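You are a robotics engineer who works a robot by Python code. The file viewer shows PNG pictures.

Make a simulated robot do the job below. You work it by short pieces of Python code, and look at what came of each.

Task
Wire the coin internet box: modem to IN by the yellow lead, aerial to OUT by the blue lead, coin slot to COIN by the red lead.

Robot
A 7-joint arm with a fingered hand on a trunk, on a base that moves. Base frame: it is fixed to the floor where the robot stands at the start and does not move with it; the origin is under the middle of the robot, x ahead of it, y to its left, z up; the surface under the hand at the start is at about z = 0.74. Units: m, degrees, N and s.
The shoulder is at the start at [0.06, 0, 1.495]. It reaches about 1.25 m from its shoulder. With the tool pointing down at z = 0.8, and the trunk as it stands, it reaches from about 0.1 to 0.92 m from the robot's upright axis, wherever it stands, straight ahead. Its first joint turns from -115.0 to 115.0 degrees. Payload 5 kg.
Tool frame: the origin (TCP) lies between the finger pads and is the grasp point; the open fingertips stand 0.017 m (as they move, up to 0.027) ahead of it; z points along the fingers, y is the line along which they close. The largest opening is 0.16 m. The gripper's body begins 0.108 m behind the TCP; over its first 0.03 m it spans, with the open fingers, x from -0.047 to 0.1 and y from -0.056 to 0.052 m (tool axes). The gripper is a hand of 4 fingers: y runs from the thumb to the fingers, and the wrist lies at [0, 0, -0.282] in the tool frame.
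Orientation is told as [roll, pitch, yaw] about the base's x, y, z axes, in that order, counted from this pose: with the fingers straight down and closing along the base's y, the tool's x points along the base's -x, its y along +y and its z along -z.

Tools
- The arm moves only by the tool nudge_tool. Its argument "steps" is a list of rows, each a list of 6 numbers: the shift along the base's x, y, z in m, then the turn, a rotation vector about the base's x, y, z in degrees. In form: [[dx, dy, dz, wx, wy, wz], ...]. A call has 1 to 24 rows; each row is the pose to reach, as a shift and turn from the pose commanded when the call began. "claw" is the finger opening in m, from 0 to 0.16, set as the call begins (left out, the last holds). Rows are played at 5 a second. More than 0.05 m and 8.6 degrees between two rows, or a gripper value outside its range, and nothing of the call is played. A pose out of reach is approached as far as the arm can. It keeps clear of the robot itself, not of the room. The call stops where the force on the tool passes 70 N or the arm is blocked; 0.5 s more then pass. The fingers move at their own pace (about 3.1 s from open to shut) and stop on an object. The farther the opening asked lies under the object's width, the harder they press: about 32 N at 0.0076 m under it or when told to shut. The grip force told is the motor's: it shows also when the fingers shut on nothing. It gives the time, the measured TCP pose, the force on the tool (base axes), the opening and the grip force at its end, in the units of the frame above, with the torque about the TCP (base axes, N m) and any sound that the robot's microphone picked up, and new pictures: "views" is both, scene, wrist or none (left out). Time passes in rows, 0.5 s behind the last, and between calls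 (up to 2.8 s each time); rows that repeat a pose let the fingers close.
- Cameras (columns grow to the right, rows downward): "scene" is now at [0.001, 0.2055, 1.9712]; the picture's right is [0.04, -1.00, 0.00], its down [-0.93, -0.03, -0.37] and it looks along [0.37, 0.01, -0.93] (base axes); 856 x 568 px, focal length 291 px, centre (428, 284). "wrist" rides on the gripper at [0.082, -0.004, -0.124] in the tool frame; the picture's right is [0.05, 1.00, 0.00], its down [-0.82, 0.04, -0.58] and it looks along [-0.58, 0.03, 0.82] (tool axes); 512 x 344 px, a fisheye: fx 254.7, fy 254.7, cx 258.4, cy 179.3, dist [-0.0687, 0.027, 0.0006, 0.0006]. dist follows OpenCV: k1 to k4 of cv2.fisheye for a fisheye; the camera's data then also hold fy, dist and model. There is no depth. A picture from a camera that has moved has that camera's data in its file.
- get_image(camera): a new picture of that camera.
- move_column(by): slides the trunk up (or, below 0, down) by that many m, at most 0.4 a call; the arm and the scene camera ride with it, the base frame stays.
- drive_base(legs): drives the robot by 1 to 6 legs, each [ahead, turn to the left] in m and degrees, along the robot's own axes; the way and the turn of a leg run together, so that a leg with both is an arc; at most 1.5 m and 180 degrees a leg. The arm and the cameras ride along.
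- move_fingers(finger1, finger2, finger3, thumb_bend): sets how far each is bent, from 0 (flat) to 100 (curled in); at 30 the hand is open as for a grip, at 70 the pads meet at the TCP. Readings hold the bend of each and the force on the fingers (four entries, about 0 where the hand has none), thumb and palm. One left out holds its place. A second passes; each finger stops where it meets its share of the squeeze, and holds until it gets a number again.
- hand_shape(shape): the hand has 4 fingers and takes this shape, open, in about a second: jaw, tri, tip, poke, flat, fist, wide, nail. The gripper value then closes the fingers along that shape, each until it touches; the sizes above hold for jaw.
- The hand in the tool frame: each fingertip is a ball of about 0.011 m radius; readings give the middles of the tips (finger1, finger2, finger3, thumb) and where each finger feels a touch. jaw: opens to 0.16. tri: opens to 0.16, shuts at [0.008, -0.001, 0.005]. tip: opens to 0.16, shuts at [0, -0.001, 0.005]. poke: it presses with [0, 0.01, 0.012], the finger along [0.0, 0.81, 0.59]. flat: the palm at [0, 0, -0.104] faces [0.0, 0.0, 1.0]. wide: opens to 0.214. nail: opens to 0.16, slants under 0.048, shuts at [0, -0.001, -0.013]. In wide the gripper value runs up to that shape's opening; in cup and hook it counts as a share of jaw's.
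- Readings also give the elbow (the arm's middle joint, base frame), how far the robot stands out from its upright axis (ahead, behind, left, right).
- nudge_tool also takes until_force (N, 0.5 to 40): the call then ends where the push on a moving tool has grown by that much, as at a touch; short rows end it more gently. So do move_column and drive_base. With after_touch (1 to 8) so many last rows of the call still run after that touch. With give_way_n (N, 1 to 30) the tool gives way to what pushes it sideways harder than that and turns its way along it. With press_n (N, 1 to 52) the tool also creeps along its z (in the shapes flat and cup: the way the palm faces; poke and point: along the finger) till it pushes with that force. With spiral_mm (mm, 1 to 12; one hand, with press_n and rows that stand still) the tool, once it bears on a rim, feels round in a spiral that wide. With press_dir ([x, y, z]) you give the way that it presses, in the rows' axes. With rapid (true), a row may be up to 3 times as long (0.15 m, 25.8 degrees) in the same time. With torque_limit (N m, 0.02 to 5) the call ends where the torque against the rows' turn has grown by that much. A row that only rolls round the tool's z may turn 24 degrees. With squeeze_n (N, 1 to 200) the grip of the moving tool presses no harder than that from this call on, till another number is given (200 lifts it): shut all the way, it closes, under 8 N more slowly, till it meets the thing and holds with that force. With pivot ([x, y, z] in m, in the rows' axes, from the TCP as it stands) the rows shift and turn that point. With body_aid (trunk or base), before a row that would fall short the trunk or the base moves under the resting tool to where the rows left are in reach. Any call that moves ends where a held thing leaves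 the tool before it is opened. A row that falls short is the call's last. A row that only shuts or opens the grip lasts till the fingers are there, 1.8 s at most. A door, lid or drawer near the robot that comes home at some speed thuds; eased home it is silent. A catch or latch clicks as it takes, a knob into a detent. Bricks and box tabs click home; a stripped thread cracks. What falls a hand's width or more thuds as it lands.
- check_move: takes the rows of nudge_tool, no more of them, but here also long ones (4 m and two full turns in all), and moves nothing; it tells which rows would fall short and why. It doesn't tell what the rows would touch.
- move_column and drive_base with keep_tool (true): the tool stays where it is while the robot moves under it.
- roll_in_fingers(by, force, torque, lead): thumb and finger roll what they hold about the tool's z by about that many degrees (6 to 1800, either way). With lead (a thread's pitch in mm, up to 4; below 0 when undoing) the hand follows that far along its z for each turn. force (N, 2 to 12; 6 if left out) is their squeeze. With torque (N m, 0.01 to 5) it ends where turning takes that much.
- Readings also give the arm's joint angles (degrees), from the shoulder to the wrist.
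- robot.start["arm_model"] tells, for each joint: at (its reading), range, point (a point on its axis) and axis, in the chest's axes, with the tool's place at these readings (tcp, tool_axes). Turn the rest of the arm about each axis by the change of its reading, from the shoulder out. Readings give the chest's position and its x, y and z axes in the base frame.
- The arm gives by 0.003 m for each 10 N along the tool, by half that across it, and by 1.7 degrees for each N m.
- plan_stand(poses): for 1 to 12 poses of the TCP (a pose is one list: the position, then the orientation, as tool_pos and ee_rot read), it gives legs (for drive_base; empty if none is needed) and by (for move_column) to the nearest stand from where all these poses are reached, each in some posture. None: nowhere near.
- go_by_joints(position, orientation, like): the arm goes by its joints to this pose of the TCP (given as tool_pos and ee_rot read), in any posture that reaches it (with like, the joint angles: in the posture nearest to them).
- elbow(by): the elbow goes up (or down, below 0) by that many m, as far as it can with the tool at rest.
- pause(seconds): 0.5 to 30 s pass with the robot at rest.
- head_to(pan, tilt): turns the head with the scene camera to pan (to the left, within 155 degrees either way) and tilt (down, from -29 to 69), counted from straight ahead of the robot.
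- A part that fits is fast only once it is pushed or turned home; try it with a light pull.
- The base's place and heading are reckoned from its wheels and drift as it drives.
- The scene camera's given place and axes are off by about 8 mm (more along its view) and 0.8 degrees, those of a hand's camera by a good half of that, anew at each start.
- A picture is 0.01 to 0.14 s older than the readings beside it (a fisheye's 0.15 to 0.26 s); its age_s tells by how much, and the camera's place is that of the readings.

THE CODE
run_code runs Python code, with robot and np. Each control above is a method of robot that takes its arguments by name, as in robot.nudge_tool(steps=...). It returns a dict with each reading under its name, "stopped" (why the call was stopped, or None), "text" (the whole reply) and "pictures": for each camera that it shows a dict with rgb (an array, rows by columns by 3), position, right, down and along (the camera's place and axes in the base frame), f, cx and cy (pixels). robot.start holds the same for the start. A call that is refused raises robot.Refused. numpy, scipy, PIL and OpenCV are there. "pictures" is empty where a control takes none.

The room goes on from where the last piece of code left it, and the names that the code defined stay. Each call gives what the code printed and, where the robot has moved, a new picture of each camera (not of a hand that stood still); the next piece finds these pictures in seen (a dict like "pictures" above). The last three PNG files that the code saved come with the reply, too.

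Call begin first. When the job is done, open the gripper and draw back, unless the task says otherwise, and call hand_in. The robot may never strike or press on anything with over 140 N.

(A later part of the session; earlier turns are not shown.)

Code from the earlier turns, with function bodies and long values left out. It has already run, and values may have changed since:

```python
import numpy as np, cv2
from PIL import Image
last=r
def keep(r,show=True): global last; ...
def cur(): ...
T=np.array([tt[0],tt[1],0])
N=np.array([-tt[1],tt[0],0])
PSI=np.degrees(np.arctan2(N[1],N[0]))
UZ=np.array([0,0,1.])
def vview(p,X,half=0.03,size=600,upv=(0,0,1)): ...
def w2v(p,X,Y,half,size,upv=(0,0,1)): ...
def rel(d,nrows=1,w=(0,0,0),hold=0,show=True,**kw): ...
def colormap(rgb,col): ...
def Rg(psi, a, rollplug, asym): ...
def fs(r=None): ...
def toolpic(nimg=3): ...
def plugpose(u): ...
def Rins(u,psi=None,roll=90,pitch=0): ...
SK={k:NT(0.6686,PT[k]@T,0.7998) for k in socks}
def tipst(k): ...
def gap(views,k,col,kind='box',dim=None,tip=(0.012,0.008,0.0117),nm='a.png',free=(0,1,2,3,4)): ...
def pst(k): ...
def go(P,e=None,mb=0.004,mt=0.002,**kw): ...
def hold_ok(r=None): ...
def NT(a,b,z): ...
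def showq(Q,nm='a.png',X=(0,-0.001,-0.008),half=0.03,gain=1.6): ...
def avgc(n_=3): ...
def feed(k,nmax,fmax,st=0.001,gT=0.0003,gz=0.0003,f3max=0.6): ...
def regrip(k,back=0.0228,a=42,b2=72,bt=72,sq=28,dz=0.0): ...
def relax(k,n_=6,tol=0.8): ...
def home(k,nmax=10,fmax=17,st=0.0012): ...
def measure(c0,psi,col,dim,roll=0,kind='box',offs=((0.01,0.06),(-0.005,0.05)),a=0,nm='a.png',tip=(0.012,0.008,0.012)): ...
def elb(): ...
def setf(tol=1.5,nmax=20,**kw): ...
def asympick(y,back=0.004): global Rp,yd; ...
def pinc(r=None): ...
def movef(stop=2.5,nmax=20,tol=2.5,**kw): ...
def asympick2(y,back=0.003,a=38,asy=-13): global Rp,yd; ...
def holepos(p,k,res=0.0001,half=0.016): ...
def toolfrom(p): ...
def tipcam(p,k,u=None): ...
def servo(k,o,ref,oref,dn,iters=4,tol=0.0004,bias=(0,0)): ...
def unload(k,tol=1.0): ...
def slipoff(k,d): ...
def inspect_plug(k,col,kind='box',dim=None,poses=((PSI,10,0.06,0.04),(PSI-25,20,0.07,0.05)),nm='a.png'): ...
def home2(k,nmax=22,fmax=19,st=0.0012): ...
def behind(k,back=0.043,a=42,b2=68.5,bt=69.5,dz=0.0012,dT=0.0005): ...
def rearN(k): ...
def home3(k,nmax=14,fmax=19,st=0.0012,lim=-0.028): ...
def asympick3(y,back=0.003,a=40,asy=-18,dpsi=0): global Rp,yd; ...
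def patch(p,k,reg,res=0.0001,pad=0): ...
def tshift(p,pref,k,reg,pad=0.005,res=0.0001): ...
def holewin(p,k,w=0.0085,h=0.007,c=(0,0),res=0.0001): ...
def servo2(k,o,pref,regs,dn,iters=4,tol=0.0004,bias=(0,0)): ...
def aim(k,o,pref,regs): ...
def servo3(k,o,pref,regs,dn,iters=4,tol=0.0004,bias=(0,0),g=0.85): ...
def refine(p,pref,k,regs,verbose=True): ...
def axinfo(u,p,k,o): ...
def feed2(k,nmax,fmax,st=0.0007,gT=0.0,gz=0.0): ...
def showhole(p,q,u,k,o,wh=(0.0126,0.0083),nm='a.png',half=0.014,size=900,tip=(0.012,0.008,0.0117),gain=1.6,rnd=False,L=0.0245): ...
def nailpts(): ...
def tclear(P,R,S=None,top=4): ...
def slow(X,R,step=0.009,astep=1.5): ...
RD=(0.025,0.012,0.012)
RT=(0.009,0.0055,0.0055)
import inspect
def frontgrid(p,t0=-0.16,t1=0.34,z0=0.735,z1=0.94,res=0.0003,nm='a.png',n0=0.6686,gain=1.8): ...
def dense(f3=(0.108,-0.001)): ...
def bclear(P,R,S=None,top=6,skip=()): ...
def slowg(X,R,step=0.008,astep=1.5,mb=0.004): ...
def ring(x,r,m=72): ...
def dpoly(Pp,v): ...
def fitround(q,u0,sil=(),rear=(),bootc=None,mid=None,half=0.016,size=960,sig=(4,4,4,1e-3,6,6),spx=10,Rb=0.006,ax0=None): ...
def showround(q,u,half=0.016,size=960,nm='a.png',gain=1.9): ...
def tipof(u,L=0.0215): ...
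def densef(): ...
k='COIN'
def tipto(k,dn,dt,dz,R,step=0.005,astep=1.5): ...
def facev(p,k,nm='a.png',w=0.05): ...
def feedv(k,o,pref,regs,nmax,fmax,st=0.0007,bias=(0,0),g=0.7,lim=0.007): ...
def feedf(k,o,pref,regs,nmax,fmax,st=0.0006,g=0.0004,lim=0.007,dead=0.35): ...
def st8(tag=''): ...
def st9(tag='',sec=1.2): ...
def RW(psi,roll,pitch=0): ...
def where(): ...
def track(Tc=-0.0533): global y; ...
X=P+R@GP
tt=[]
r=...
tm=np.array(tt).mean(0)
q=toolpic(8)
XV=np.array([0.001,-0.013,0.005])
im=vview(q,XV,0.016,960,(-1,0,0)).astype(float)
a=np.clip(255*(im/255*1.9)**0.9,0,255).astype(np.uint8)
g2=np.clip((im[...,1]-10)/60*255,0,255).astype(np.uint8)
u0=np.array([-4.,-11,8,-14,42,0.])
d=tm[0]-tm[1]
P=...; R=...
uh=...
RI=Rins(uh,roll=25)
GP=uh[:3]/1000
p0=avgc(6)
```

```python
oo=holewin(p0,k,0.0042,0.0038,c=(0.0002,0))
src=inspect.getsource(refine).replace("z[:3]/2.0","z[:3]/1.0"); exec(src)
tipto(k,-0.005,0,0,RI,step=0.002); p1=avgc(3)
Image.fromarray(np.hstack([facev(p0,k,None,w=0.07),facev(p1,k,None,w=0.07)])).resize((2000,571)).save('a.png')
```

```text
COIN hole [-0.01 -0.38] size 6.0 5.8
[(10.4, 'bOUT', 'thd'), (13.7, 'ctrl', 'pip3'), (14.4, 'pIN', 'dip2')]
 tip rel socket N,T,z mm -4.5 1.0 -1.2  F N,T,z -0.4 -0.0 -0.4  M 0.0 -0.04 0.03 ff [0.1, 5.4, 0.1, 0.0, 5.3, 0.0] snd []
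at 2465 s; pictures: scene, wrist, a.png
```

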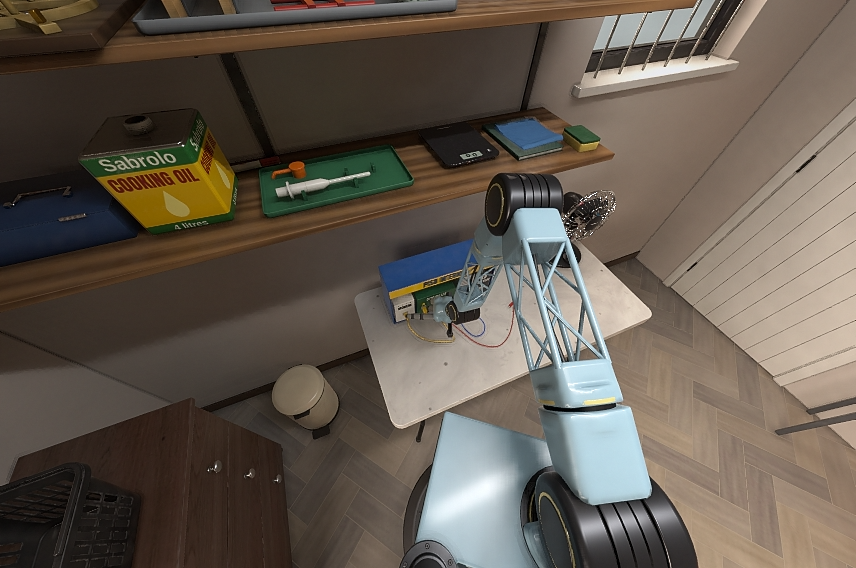

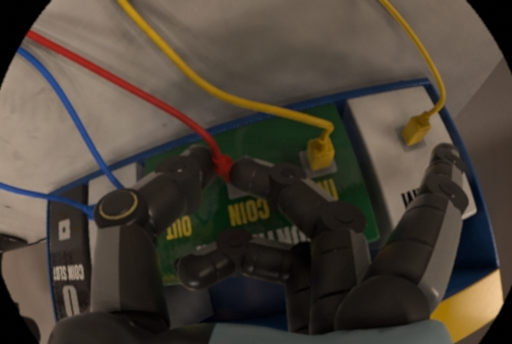

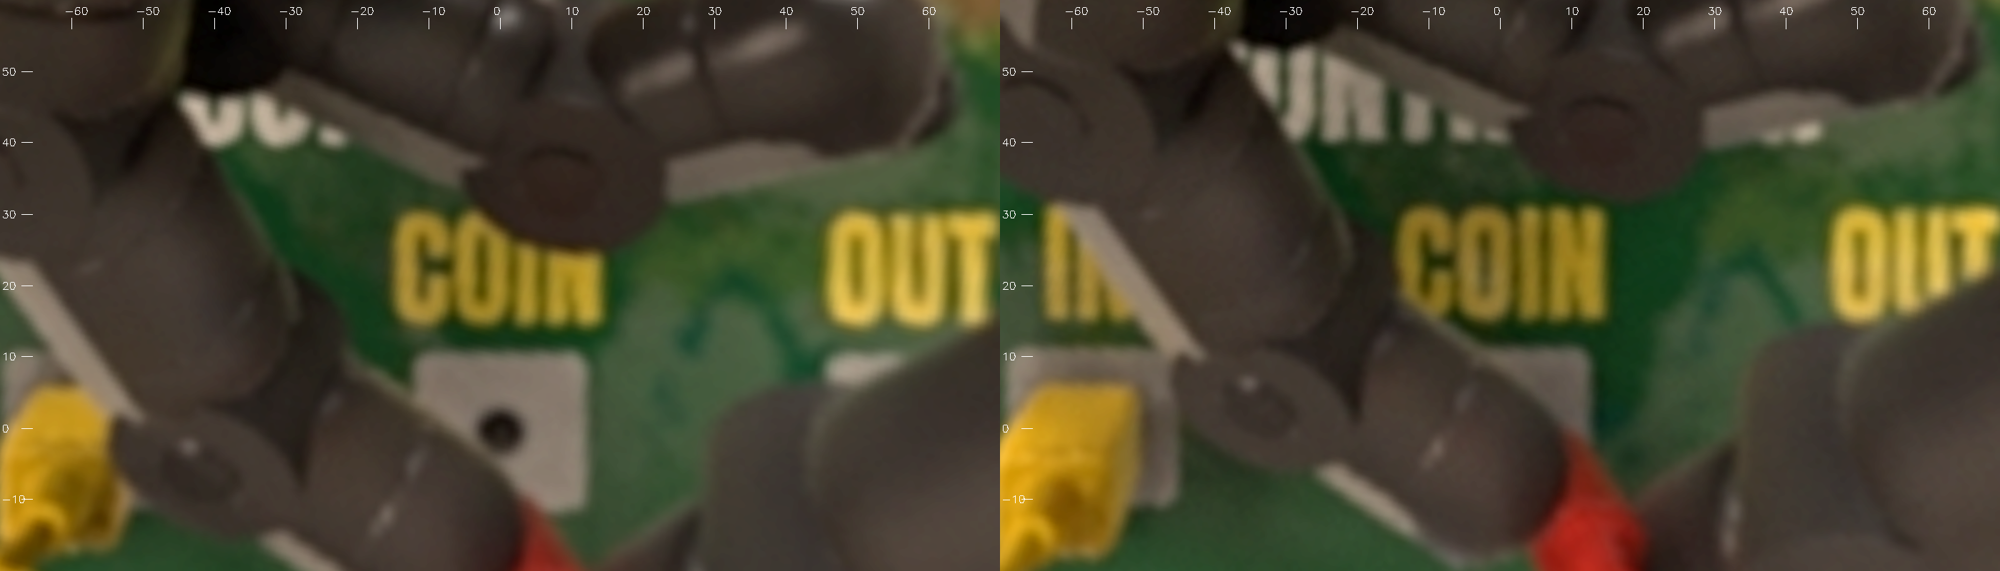

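```python
regs=[(-0.012,-0.002,0.020,0.032),(-0.003,0.016,0.013,0.024),(0.005,0.015,0.007,0.015),(0.043,0.058,0.019,0.032),(0.056,0.069,0.022,0.033)]
bias=(-0.00025,-0.00015)
m,p=servo3(k,oo,p0,regs,0.003,iters=5,tol=0.0003,bias=bias); tipst(k); axinfo(uh,p,k,oo)
def feedv(k,o,pref,regs,nmax,fmax,st=0.0007,bias=(0,0),g=0.7,lim=0.007,side=0.55):
    for i in range(nmax):
        keep(robot.pause(seconds=0.8),False); F=np.array(last['mean force']); p=refine(avgc(2),pref,k,regs,verbose=False); m=tipcam(p,k)-[0,*o]
        P,R=cur(); nr=(P+R@tipof(uh)-SK[k])@N; ff=last['finger forces']
        print('miss',(m*1000).round(2),'read N',round(nr*1000,1),'F N,T,z',round(F@N,1),round(F@T,1),round(F[2],1),'ff',ff,[l for l in last['text'].split('\n') if 'heard' in l])
        if -F@N>fmax or not hold_ok() or max(ff[0],ff[2])>0.6 or nr>lim or i==nmax-1 or np.hypot(F@T,F[2])>side*2: break
        e=np.clip(m[1:]-bias,-0.0007,0.0007)*g
        r=rel(N*st-T*e[0]-UZ*e[1],1,hold=2,show=False)
    return m,p,F
m,p,F=feedv(k,oo,p0,regs,12,1.5,bias=bias)
q2=toolpic(4); showround(q2,uh,nm='b.png',gain=2.3)
```

```text
refine [0.96, 0.97, 0.97, 0.97, 0.98] d [-0.15  0.21 -0.34 -0.1   0.11  0.08] rms px 0.06
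   miss N,T,z mm [-5.59  1.73  0.07]
   refine [0.94, 0.98, 0.97, 0.97, 0.97] d [ 0.92  0.25 -0.2   0.2   0.01 -0.05] rms px 0.14
   miss N,T,z mm [-3.12 -0.25 -0.25]
 tip rel socket N,T,z mm -4.0 -1.6 -0.6  F N,T,z 0.3 -0.3 -0.7  M 0.02 -0.01 0.0 ff [0.1, 5.2, 0.0, 0.1, 5.2, 0.1] snd []
tip [-3.12 -0.25 -0.25] axis yaw(+T),pitch(+up) 0.1 0.2 y axis T,z -0.906 0.422
miss [-3.12 -0.25 -0.25] read N -4.0 F N,T,z -0.4 -0.0 -0.1 ff [0.0, 5.3, 0.0, 0.0, 5.3, 0.1] []
miss [-1.91  0.1  -0.55] read N -2.5 F N,T,z -0.1 0.1 -0.1 ff [0.1, 5.2, 0.0, 0.0, 5.3, 0.0] []
miss [-1.29 -0.91  0.11] read N -1.6 F N,T,z 0.2 -0.1 -0.2 ff [0.1, 5.1, 0.1, 0.1, 5.2, 0.0] []
miss [-1.17 -0.81  0.09] read N -0.6 F N,T,z -0.0 -0.5 0.2 ff [0.0, 5.3, 0.0, 0.0, 4.8, 0.1] []
miss [ 0.28  0.03 -0.14] read N -0.4 F N,T,z -1.6 -2.2 0.2 ff [0.0, 6.4, 0.0, 0.1, 5.1, 0.1] []
at 2474 s; pictures: scene, wrist, b.png
```

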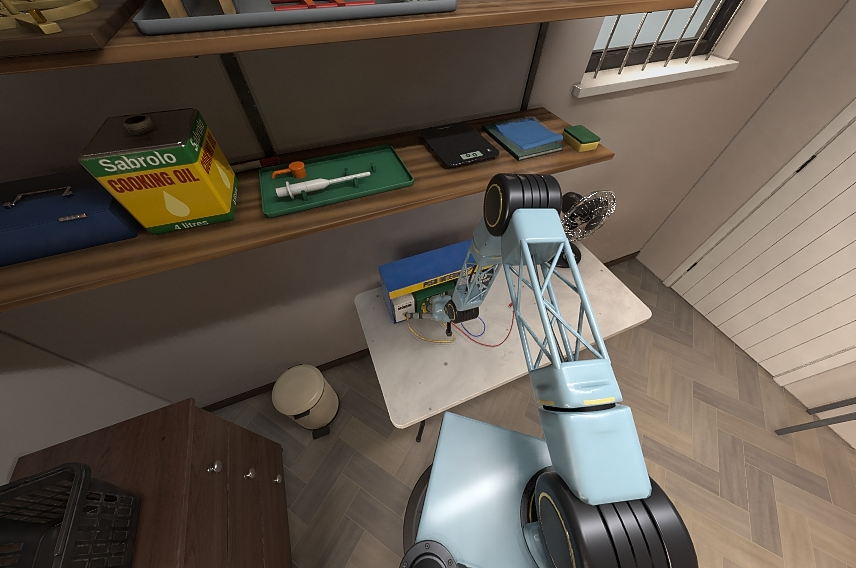

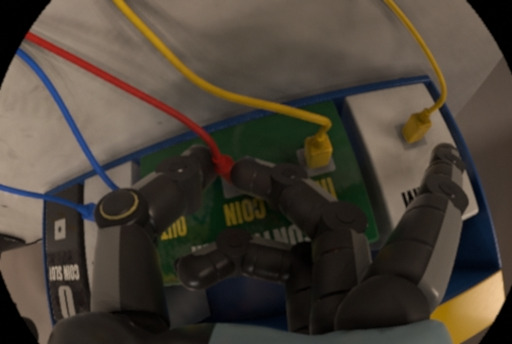

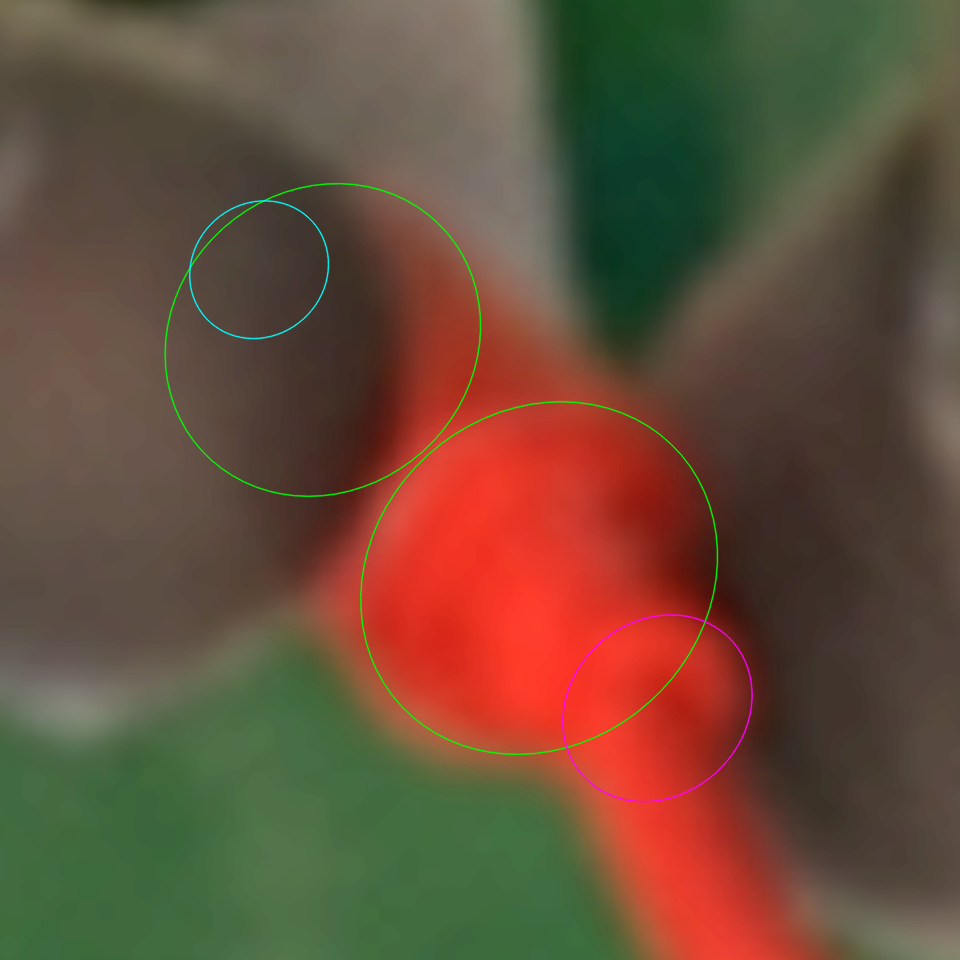

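```python
def feedf(k,o,pref,regs,nmax,fmax,st=0.0006,g=0.0005,lim=0.0095,dead=0.3,cl=0.0008):
    for i in range(nmax):
        keep(robot.pause(seconds=0.8),False); F=np.array(last['mean force']); P,R=cur(); nr=(P+R@tipof(uh)-SK[k])@N; ff=last['finger forces']
        try: p=refine(avgc(2),pref,k,regs,verbose=False); m=tipcam(p,k)-[0,*o]
        except RuntimeError: p=None; m=np.full(3,np.nan)
        print('miss',(m*1000).round(2),'read N',round(nr*1000,1),'F N,T,z',round(F@N,1),round(F@T,1),round(F[2],1),'ff',ff,last['fingertips'][1],last['fingertips'][3],[l for l in last['text'].split('\n') if 'heard' in l])
        if -F@N>fmax or not hold_ok() or max(ff[0],ff[2])>0.6 or nr>lim or i==nmax-1: break
        s=np.array([F@T,F[2]]); e=np.clip(s*g,-cl,cl)*(np.abs(s)>dead); adv=st*(np.linalg.norm(s)<1.0)
        r=rel(N*adv+T*e[0]+UZ*e[1],1,hold=2,show=False)
        if 'heard' in r['text']: print('HEARD',[l for l in r['text'].split('\n') if 'heard' in l]); break
    return m,p,F
m,p,F=feedf(k,oo,p0,regs,14,3.5)
q2=toolpic(4); showround(q2,uh,nm='b.png',gain=2.4)
```

```text
miss [ 0.13 -0.21 -0.17] read N -0.3 F N,T,z -0.9 -1.4 -0.0 ff [0.1, 6.4, 0.0, 0.0, 5.0, 0.0] [0.0004, 0.0001, -0.0019] [0.0004, -0.029, 0.0078] []
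miss [-0.03 -0.52 -0.28] read N -0.4 F N,T,z -0.6 -0.6 0.7 ff [0.1, 5.8, 0.0, 0.0, 4.9, 0.0] [0.0004, 0.0001, -0.0019] [0.0004, -0.029, 0.0078] []
miss [ 0.47 -0.51  0.24] read N 0.4 F N,T,z -1.0 -0.7 0.0 ff [0.1, 5.4, 0.0, 0.0, 5.0, 0.1] [0.0004, 0.0001, -0.0019] [0.0004, -0.029, 0.0078] []
miss [ 0.82 -1.35  0.34] read N 1.1 F N,T,z -2.6 -0.1 0.0 ff [0.0, 5.5, 0.1, 0.0, 5.7, 0.0] [0.0004, 0.0001, -0.0019] [0.0004, -0.029, 0.0078] []
miss [ 0.92 -1.33  0.35] read N 1.1 F N,T,z -2.4 -0.0 -0.1 ff [0.1, 5.5, 0.0, 0.0, 5.6, 0.0] [0.0004, 0.0001, -0.0019] [0.0004, -0.029, 0.0078] []
miss [ 1.2  -1.23  0.31] read N 1.5 F N,T,z -2.9 -0.4 0.1 ff [0.0, 5.9, 0.1, 0.0, 5.6, 0.0] [0.0004, 0.0001, -0.0019] [0.0004, -0.029, 0.0078] []
miss [ 1.71 -1.06  0.25] read N 1.6 F N,T,z -3.2 -0.4 -0.1 ff [0.0, 6.3, 0.0, 0.0, 5.6, 0.0] [0.0004, 0.0001, -0.0019] [0.0004, -0.029, 0.0078] []
miss [ 2.67 -1.73  0.12] read N 1.2 F N,T,z -3.2 0.0 -0.1 ff [0.0, 5.8, 0.1, 0.1, 5.9, 0.1] [0.0004, 0.0001, -0.0019] [0.0004, -0.029, 0.0078] []
miss [ 2.13 -1.84  0.4 ] read N 4.7 F N,T,z -4.0 -0.9 0.2 ff [0.0, 6.6, 0.0, 0.0, 6.0, 0.1] [0.0004, 0.0001, -0.0019] [0.0004, -0.029, 0.0078] []
at 2487 s; pictures: scene, wrist, b.png
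```

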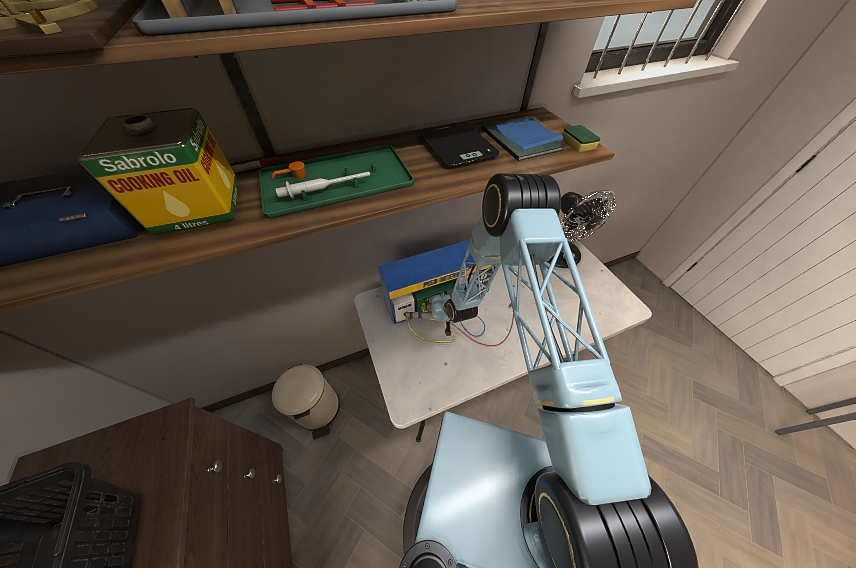

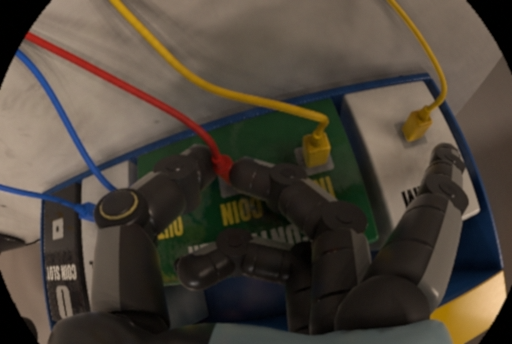

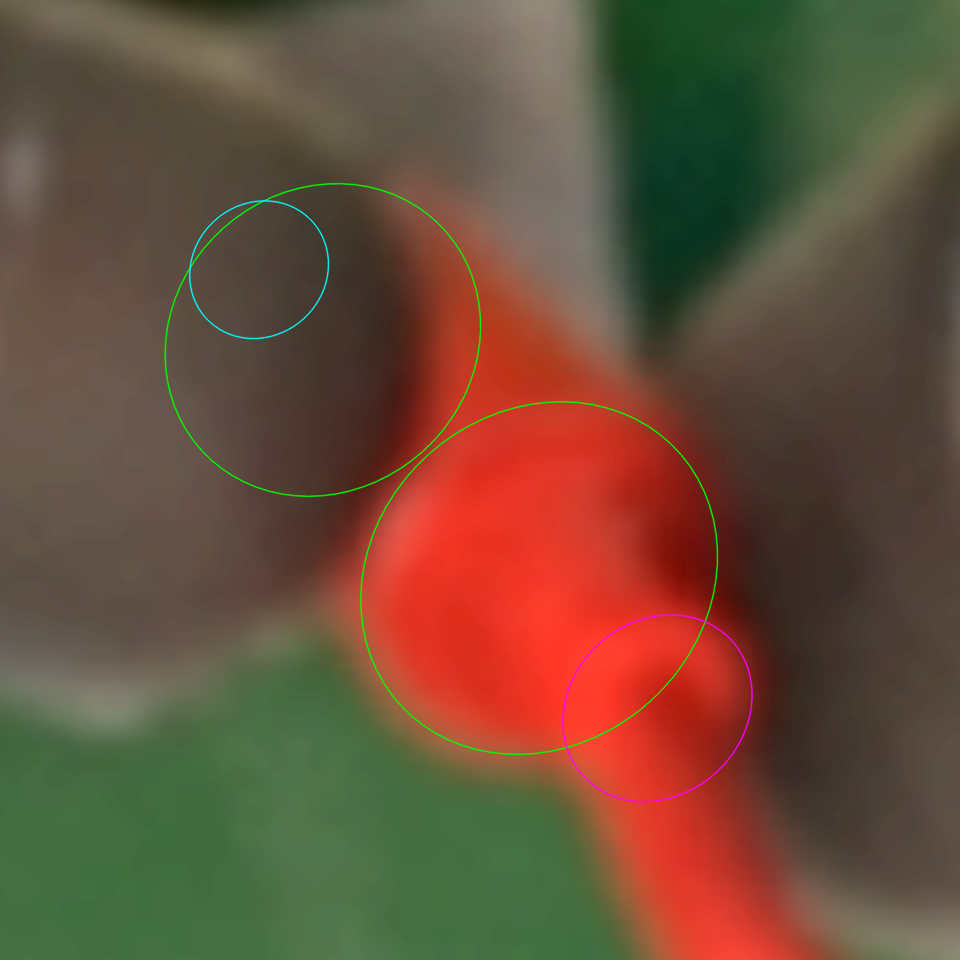

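```python
def redc(q):
    im=vview(q,XV,0.016,320,(-1,0,0)).astype(float); m=colormap(im,'red'); return m
ref_m=redc(q2)
def slip():
    m=redc(toolpic(2)).astype(np.float32); a=ref_m[170:290,110:270].astype(np.float32)
    r_=cv2.matchTemplate(m,a,cv2.TM_CCOEFF_NORMED); iy,ix=np.unravel_index(r_.argmax(),r_.shape); return np.array([ix-110,iy-170])*0.1
for i in range(8):
    m,p,F=feedf(k,oo,p0,regs,2,9); s=slip(); print('      slip in picture mm',s)
    if -F@N>5.6 or np.linalg.norm(s)>1.0 or max(last['finger forces'][0],last['finger forces'][2])>0.6 or 'heard' in last['text']: break
q3=toolpic(4); showround(q3,uh,nm='b.png',gain=2.4)
```

```text
miss [ 2.46 -1.66  0.34] read N 4.7 F N,T,z -4.2 -1.1 0.1 ff [0.0, 6.7, 0.1, 0.0, 5.8, 0.0] [0.0004, 0.0001, -0.0019] [0.0004, -0.029, 0.0078] []
miss [ 3.27 -2.12  0.14] read N 3.3 F N,T,z -3.8 0.2 0.1 ff [0.1, 5.7, 0.1, 0.0, 6.0, 0.1] [0.0004, 0.0001, -0.0019] [0.0004, -0.029, 0.0078] []
      slip in picture mm [-0.1  0.1]
miss [ 3.27 -2.1   0.11] read N 3.3 F N,T,z -3.9 -0.1 -0.0 ff [0.0, 5.7, 0.0, 0.0, 6.0, 0.0] [0.0004, 0.0001, -0.0019] [0.0004, -0.029, 0.0078] []
miss [ 3.27 -2.1   0.11] read N 3.3 F N,T,z -4.1 -0.1 0.3 ff [0.1, 5.6, 0.1, 0.1, 6.0, 0.1] [0.0004, 0.0001, -0.0019] [0.0004, -0.029, 0.0078] []
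      slip in picture mm [-0.1  0.1]
miss [ 3.13 -2.19  0.14] read N 3.3 F N,T,z -3.9 -0.1 0.1 ff [0.0, 5.8, 0.0, 0.0, 6.0, 0.1] [0.0004, 0.0001, -0.0019] [0.0004, -0.029, 0.0078] []
miss [ 4.49 -2.38 -0.15] read N 4.7 F N,T,z -4.3 -0.3 -0.0 ff [0.0, 5.8, 0.0, 0.0, 6.0, 0.0] [0.0004, 0.0001, -0.0019] [0.0004, -0.029, 0.0078] []
      slip in picture mm [-0.3  0.4]
miss [ 4.49 -2.34 -0.15] read N 4.7 F N,T,z -3.9 -0.3 0.1 ff [0.0, 5.8, 0.0, 0.0, 6.0, 0.1] [0.0004, 0.0001, -0.0019] [0.0004, -0.029, 0.0078] []
miss [ 4.59 -2.41 -0.15] read N 4.7 F N,T,z -4.1 -0.4 0.1 ff [0.0, 5.9, 0.1, 0.0, 5.9, 0.0] [0.0004, 0.0001, -0.0019] [0.0004, -0.029, 0.0078] []
      slip in picture mm [-0.3  0.4]
miss [ 4.52 -2.37 -0.15] read N 4.7 F N,T,z -3.7 -0.2 -0.1 ff [0.0, 5.9, 0.0, 0.0, 6.0, 0.0] [0.0004, 0.0001, -0.0019] [0.0004, -0.029, 0.0078] []
miss [ 4.81 -2.14 -0.22] read N 5.0 F N,T,z -4.9 -0.8 0.0 ff [0.1, 6.6, 0.0, 0.0, 6.1, 0.0] [0.0004, 0.0001, -0.0019] [-0.0003, -0.0301, 0.0084] []
      slip in picture mm [0.  0.6]
miss [ 4.82 -2.16 -0.22] read N 5.0 F N,T,z -5.0 -1.0 -0.2 ff [0.0, 6.5, 0.0, 0.1, 6.1, 0.1] [0.0004, 0.0001, -0.0019] [-0.0003, -0.0301, 0.0084] []
miss [ 5.15 -2.84 -0.07] read N 6.6 F N,T,z -4.4 -0.2 -0.1 ff [0.1, 5.6, 0.0, 0.0, 5.6, 0.0] [-0.0004, -0.0005, -0.0019] [0.0003, -0.0289, 0.0076] []
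      slip in picture mm [0.1 0.8]
miss [ 5.22 -2.89 -0.06] read N 6.6 F N,T,z -4.3 -0.4 0.1 ff [0.0, 5.6, 0.0, 0.0, 5.6, 0.0] [-0.0004, -0.0005, -0.0019] [0.0003, -0.0289, 0.0076] []
miss [ 5.96 -3.07  0.56] read N 7.4 F N,T,z -4.9 -0.6 -0.3 ff [0.0, 6.2, 0.0, 0.1, 6.0, 0.0] [-0.0006, -0.0013, -0.0036] [0.0003, -0.0289, 0.0076] []
      slip in picture mm [0.2 1.1]
at 2503 s; pictures: scene, wrist, b.png
```

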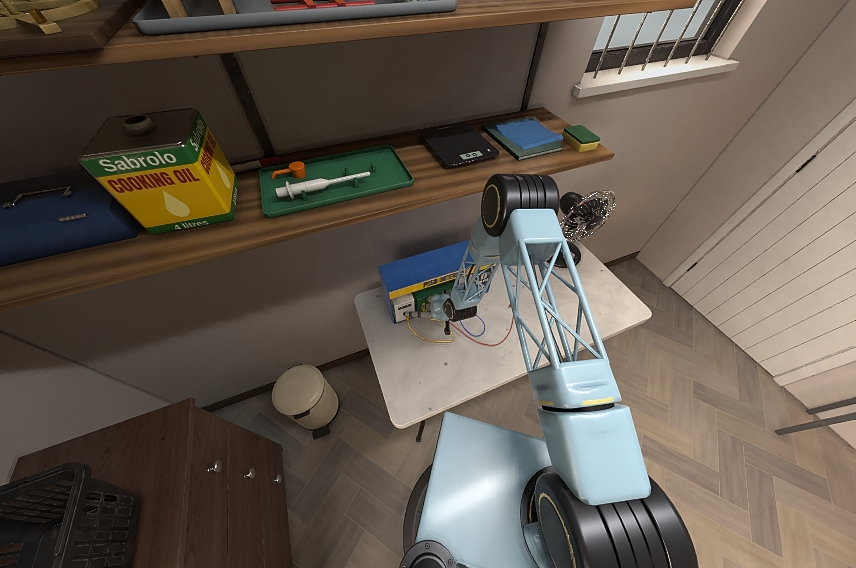

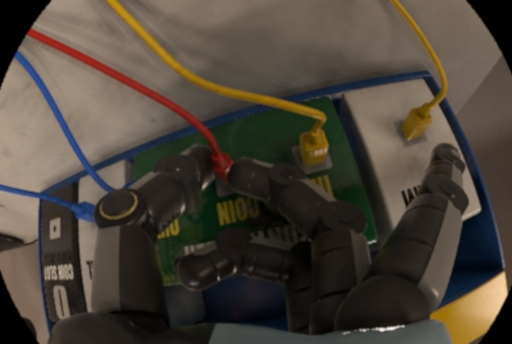

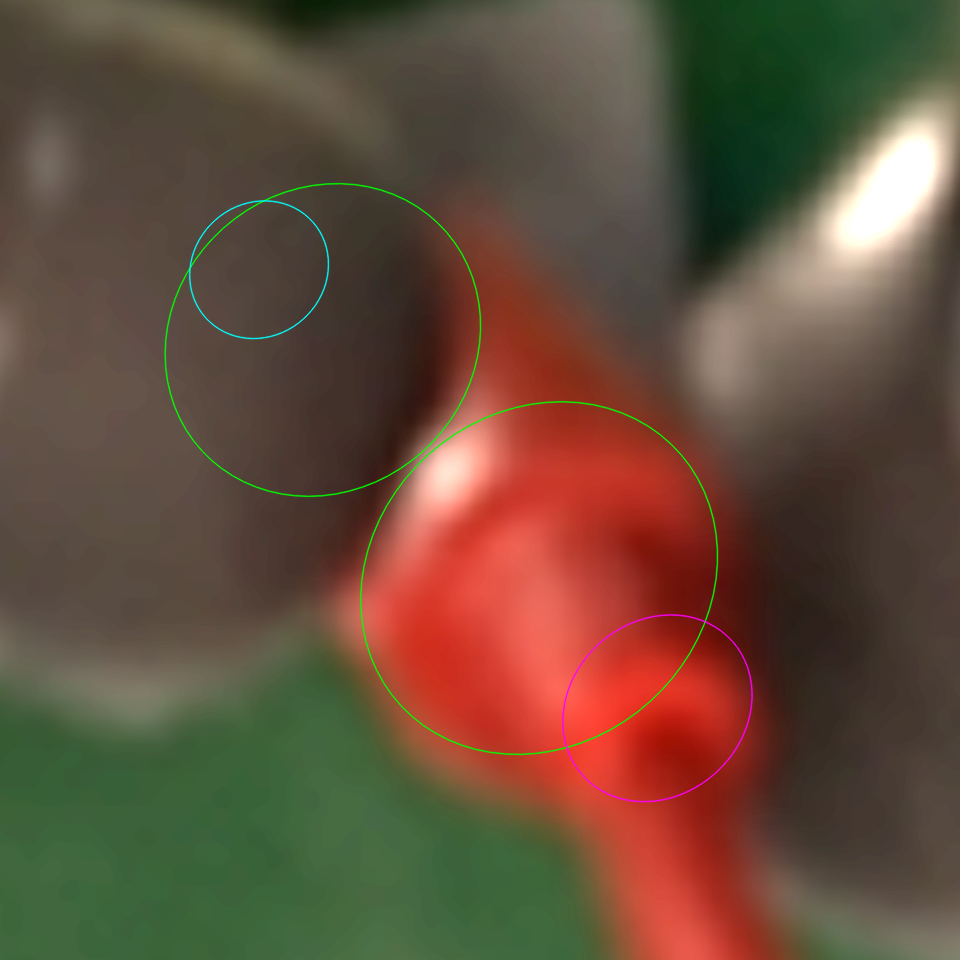

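```python
def st10(tag=''):
    keep(robot.pause(seconds=0.9),False); F=np.array(last['mean force']); P,R=cur(); nr=(P+R@tipof(uh)-SK[k])@N
    try: p=refine(avgc(2),p0,k,regs,verbose=False); m=tipcam(p,k)-[0,*oo]
    except RuntimeError: m=np.full(3,np.nan)
    print(tag,'miss',(m*1000).round(2),'read N',round(nr*1000,1),'F N,T,z',round(F@N,1),round(F@T,1),round(F[2],1),'ff',last['finger forces'],'slip',slip(),[l for l in last['text'].split('\n') if 'heard' in l]); return m,F
Q=[q3]
for i in range(4):
    rel(T*0.0007,1,hold=2,show=False); m,F=st10('+T')
    if F@T<-2.5 or m[1]>-0.0007: break
q3=toolpic(4); showround(q3,uh,nm='b.png',gain=2.4)
```

```text
+T miss [ 5.93 -3.12  0.56] read N 7.5 F N,T,z -5.4 -0.9 0.1 ff [0.0, 6.2, 0.0, 0.0, 6.1, 0.0] slip [0.3 1.1] []
+T miss [ 6.42 -2.37  0.37] read N 7.5 F N,T,z -4.6 -1.8 0.2 ff [0.0, 7.4, 0.0, 0.0, 5.8, 0.1] slip [0.5 1.2] []
+T miss [ 6.5  -2.02  0.4 ] read N 7.7 F N,T,z -4.2 -2.3 0.6 ff [0.0, 7.8, 0.0, 0.0, 5.6, 0.1] slip [0.6 1.2] []
+T miss [ 6.38 -1.7   0.47] read N 7.7 F N,T,z -4.8 -2.7 0.5 ff [0.0, 7.9, 0.1, 0.1, 5.2, 0.0] slip [0.7 1.3] []
at 2509 s; pictures: scene, wrist, b.png
```

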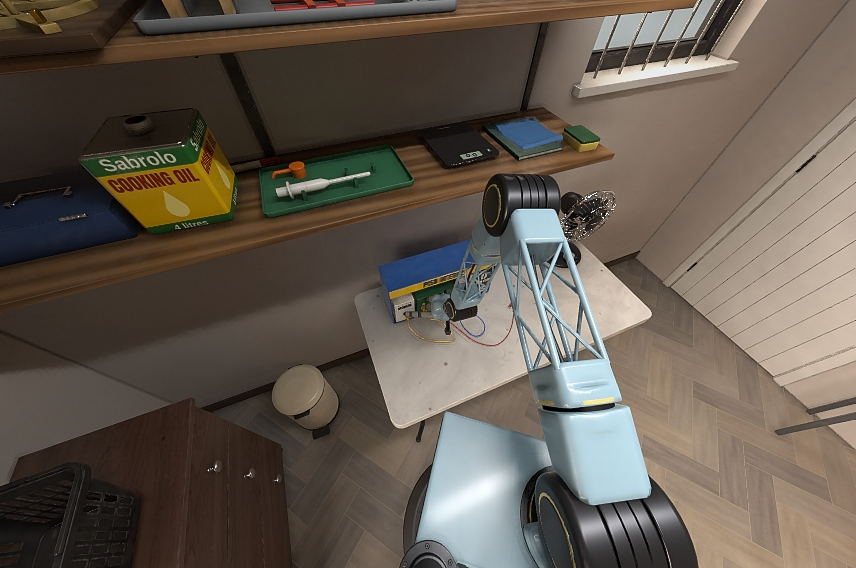

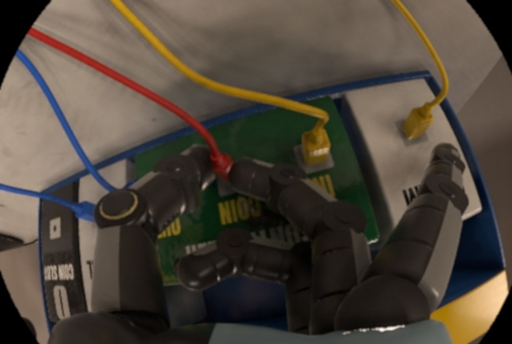

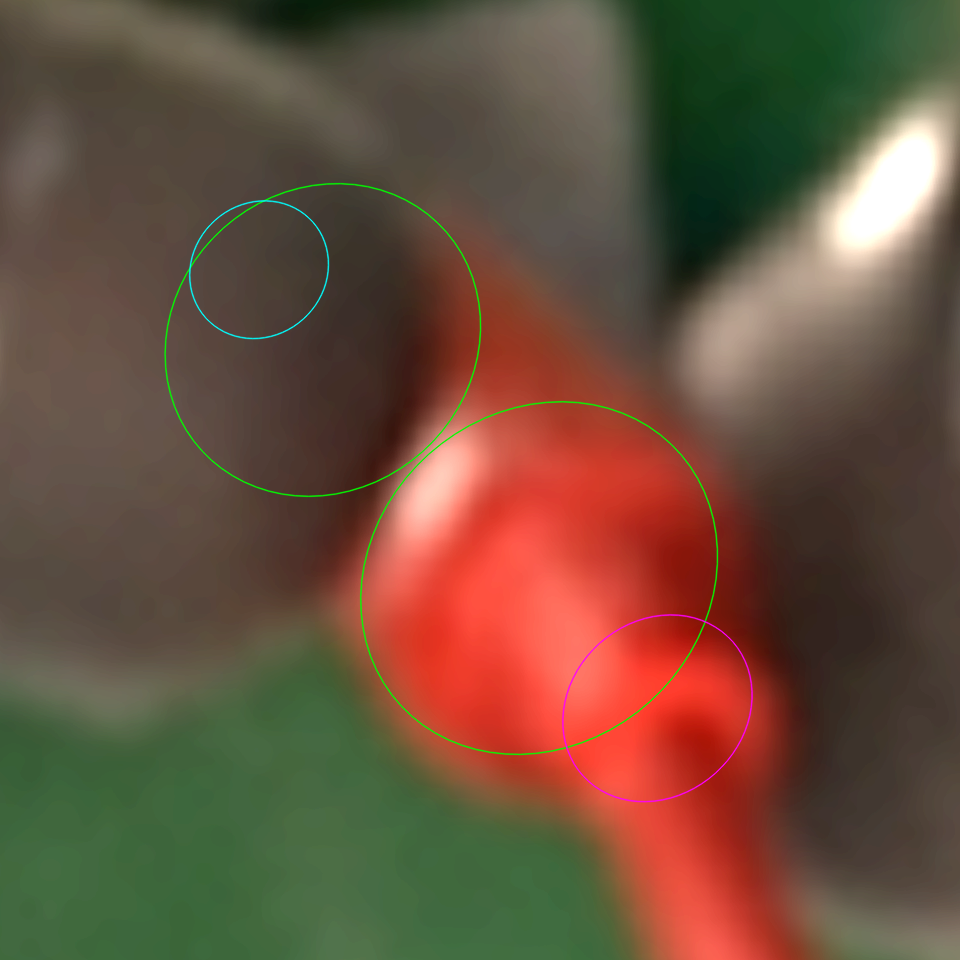

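```python
for i in range(7):
    rel(-N*0.0005+T*np.clip(0.00015*(F@T),-0.0003,0.0003),1,hold=2,show=False); m,F=st10('back')
    if F@N>1.2: break
q4=toolpic(4); showround(q4,uh,nm='b.png',gain=2.4)
```

```text
back miss [ 6.3  -1.65  0.48] read N 7.7 F N,T,z -4.9 -2.4 0.6 ff [0.0, 7.9, 0.0, 0.1, 5.4, 0.1] slip [0.7 1.3] []
back miss [ 6.04 -1.52  0.59] read N 7.7 F N,T,z -3.0 -2.6 0.1 ff [0.1, 7.3, 0.1, 0.1, 5.2, 0.0] slip [0.7 1.3] []
back miss [ 5.82 -1.27  0.76] read N 5.2 F N,T,z -0.7 -2.2 0.6 ff [0.0, 7.5, 0.0, 0.0, 4.8, 0.0] slip [0.7 1.3] []
back miss [ 5.82 -1.27  0.66] read N 5.2 F N,T,z -0.4 -2.7 0.6 ff [0.0, 7.3, 0.0, 0.0, 4.8, 0.0] slip [0.7 1.3] []
back miss [ 6.17 -1.63  0.23] read N 4.8 F N,T,z 1.3 -0.6 0.4 ff [0.1, 5.6, 0.1, 0.1, 4.7, 0.0] slip [0.3 1.3] []
at 2517 s; pictures: scene, wrist, b.png
```

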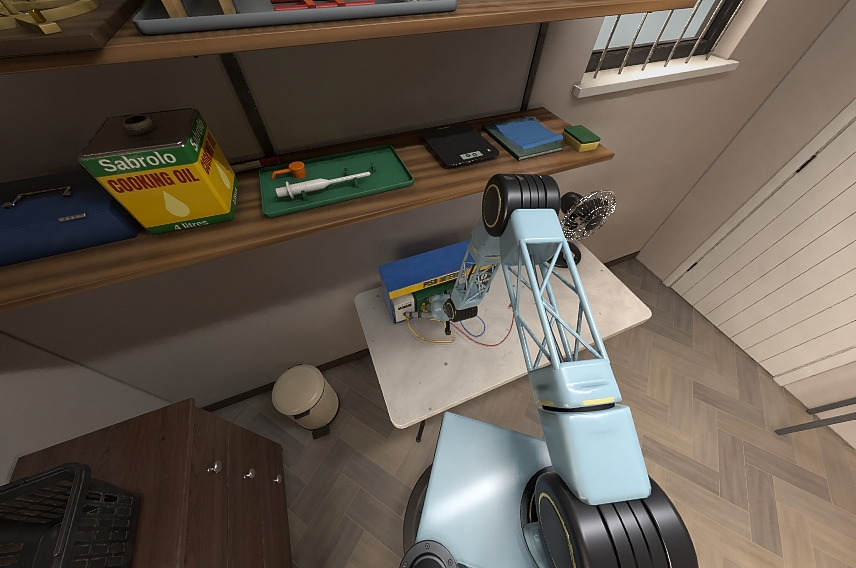

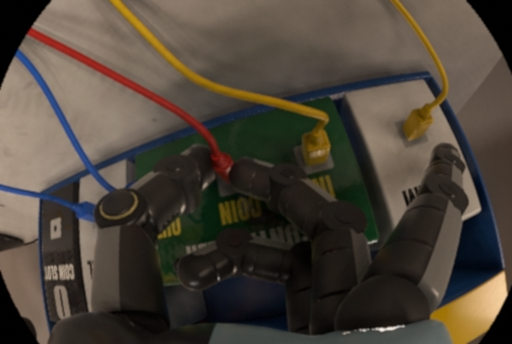

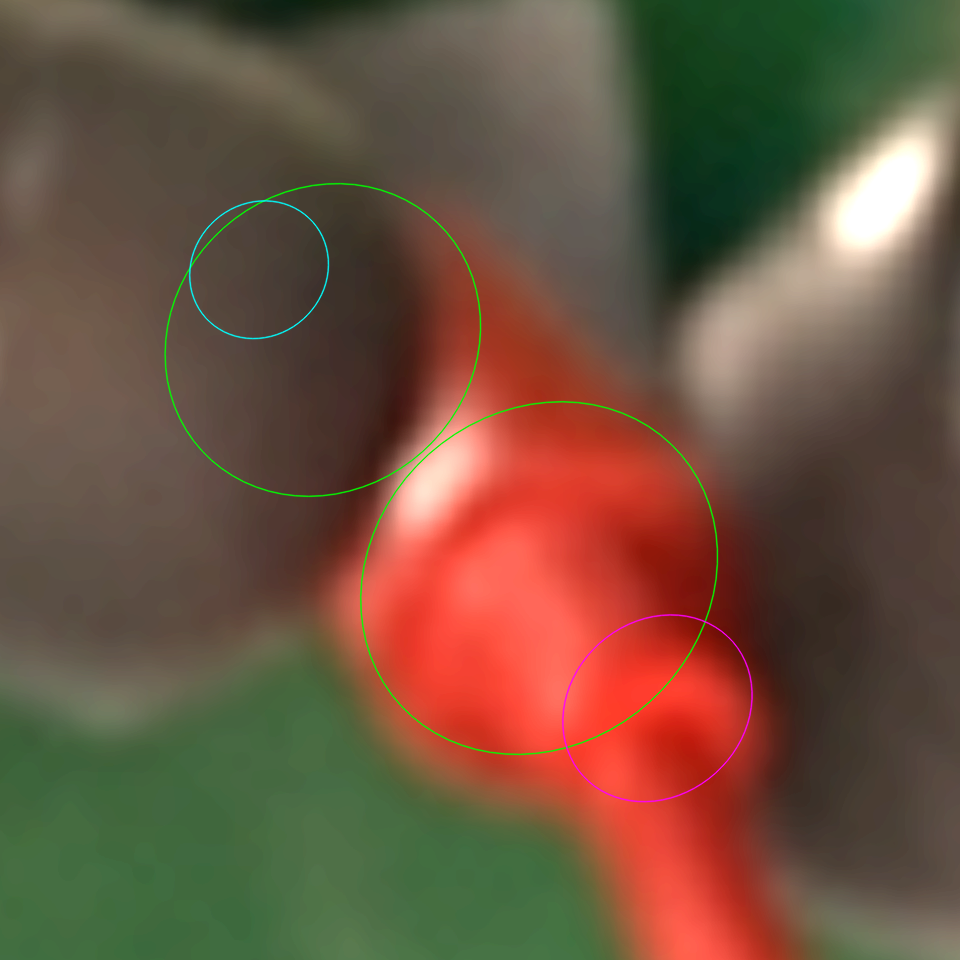

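```python
for i in range(3):
    rel(N*0.0004,1,hold=2,show=False); m,F=st10('fwd')
    if F@N<0.3: break
Q=[toolpic(3)]
r=robot.move_fingers(finger2=73.5,thumb_bend=57); keep(r,False); fs(); keep(robot.pause(seconds=0.8),False); fs()
Q.append(toolpic(3)); showq(Q,X=XV,half=0.025,gain=2.0)
```

```text
fwd miss [ 6.35 -1.6   0.13] read N 6.5 F N,T,z 1.8 -0.7 0.0 ff [0.0, 5.4, 0.1, 0.0, 4.6, 0.0] slip [0.2 1.3] []
fwd miss [ 6.34 -1.58  0.13] read N 6.5 F N,T,z 1.4 -0.9 -0.0 ff [0.0, 5.3, 0.0, 0.0, 4.7, 0.1] slip [0.2 1.4] []
fwd miss [ 7.71 -1.17  0.61] read N 6.6 F N,T,z -2.2 -1.0 -0.4 ff [0.0, 5.5, 0.1, 0.0, 4.7, 0.1] slip [0.4 1.3] []
 bend [0.0, 73.0, 100.0, 56.0] ff [0.1, 0.1, 0.1, 0.0, 0.0, 0.0] f2 [0.0001 0.0038 0.0017] th [ 0.     -0.041   0.0035] dist 0.0448 ang -2.3 touch None gf 0.0 F [-0.6, -0.1, -0.4]
 bend [0.0, 73.0, 100.0, 56.0] ff [0.0, 0.0, 0.0, 0.0, 0.0, 0.0] f2 [0.0001 0.0038 0.0017] th [ 0.     -0.041   0.0035] dist 0.0448 ang -2.3 touch None gf 0.0 F [-0.9, 0.3, -0.1]
at 2524 s; pictures: scene, wrist, a.png
```

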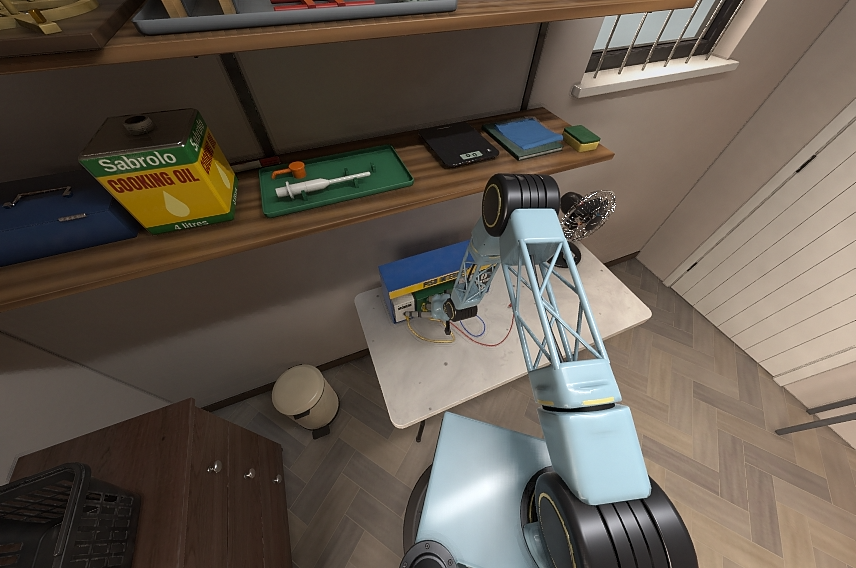

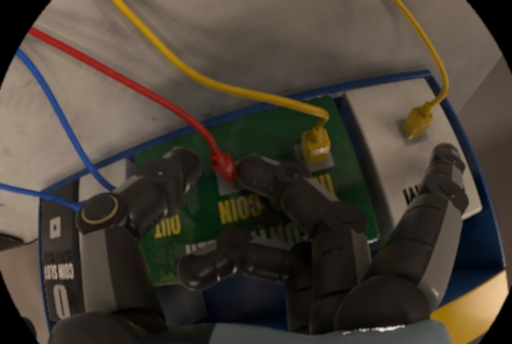

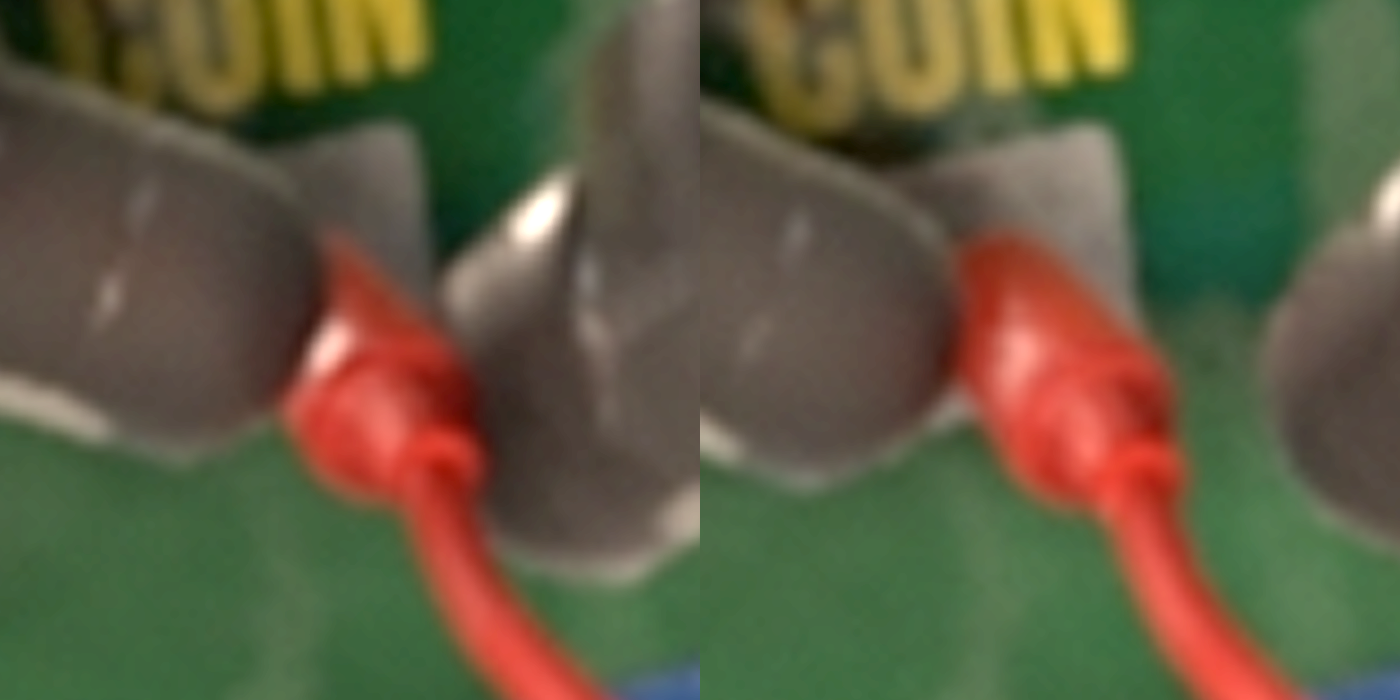

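```python
up=T*0.42+UZ*0.91
r=rel(up*0.008-N*0.004,4,hold=1,show=False); fs()
r=rel(up*0.022-N*0.016,6,hold=1,show=False); fs()
rel(UZ*0.01-N*0.02,4,hold=1,show=False)
go(SK[k]-N*0.075+UZ*0.05,Rg(PSI,30,0,0),show=False); elb()
setf(finger1=56,finger3=100,finger2=60,thumb_bend=60,tol=1.6)
x,V=inspect_plug(k,'red',kind='cyl',dim=RD)
x=gap(V,k,'red',kind='cyl',dim=RD,tip=RT,nm='b.png',free=(0,1,2,3,4)); print(x)
```

```text
bend [0.0, 73.0, 100.0, 56.0] ff [0.1, 0.0, 0.1, 0.0, 0.0, 0.0] f2 [0.0001 0.0038 0.0017] th [ 0.     -0.041   0.0035] dist 0.0448 ang -2.3 touch None gf 0.0 F [0.9, -0.2, 0.2]
 bend [0.0, 73.0, 100.0, 56.0] ff [0.0, 0.0, 0.1, 0.0, 0.1, 0.0] f2 [0.0001 0.0038 0.0017] th [ 0.     -0.041   0.0035] dist 0.0448 ang -2.3 touch None gf 0.0 F [-0.9, 0.5, -0.3]
elbow N,T,z 0.385 0.033 1.553 joints [-27.5, 60.8, -1.0, 116.0, -14.1, -27.0, -86.2]
setf 5 calls
 bend [55.0, 60.0, 100.0, 60.0] ff [0.0, 0.0, 0.0, 0.1, 0.0, 0.1] f2 [-0.0001  0.0299  0.0059] th [ 0.0001 -0.0326  0.0034] dist 0.0626 ang 2.3 touch None gf 0.1 F [-0.5, 0.5, 0.1]
fit c [547.1618 357.6866 799.8   ] ypr [37.648  0.    90.   ] dim [25. 12. 12.] rms 0.1236419436461471
COIN shoulder N,T,z mm -4.4 -0.0 0.0 yaw 0.0
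fit c [549.5327 359.3737 795.2104] ypr [35.4271 -4.1271 90.    ] dim [25. 12. 12.] rms 0.1617207495627106
COIN shoulder N,T,z mm -1.5 0.6 -3.7 yaw -2.2
[549.5327 359.3737 795.2104  35.4271  -4.1271  90.      25.      12.      12.    ]
at 2539 s; pictures: scene, wrist, a.png, b.png
```

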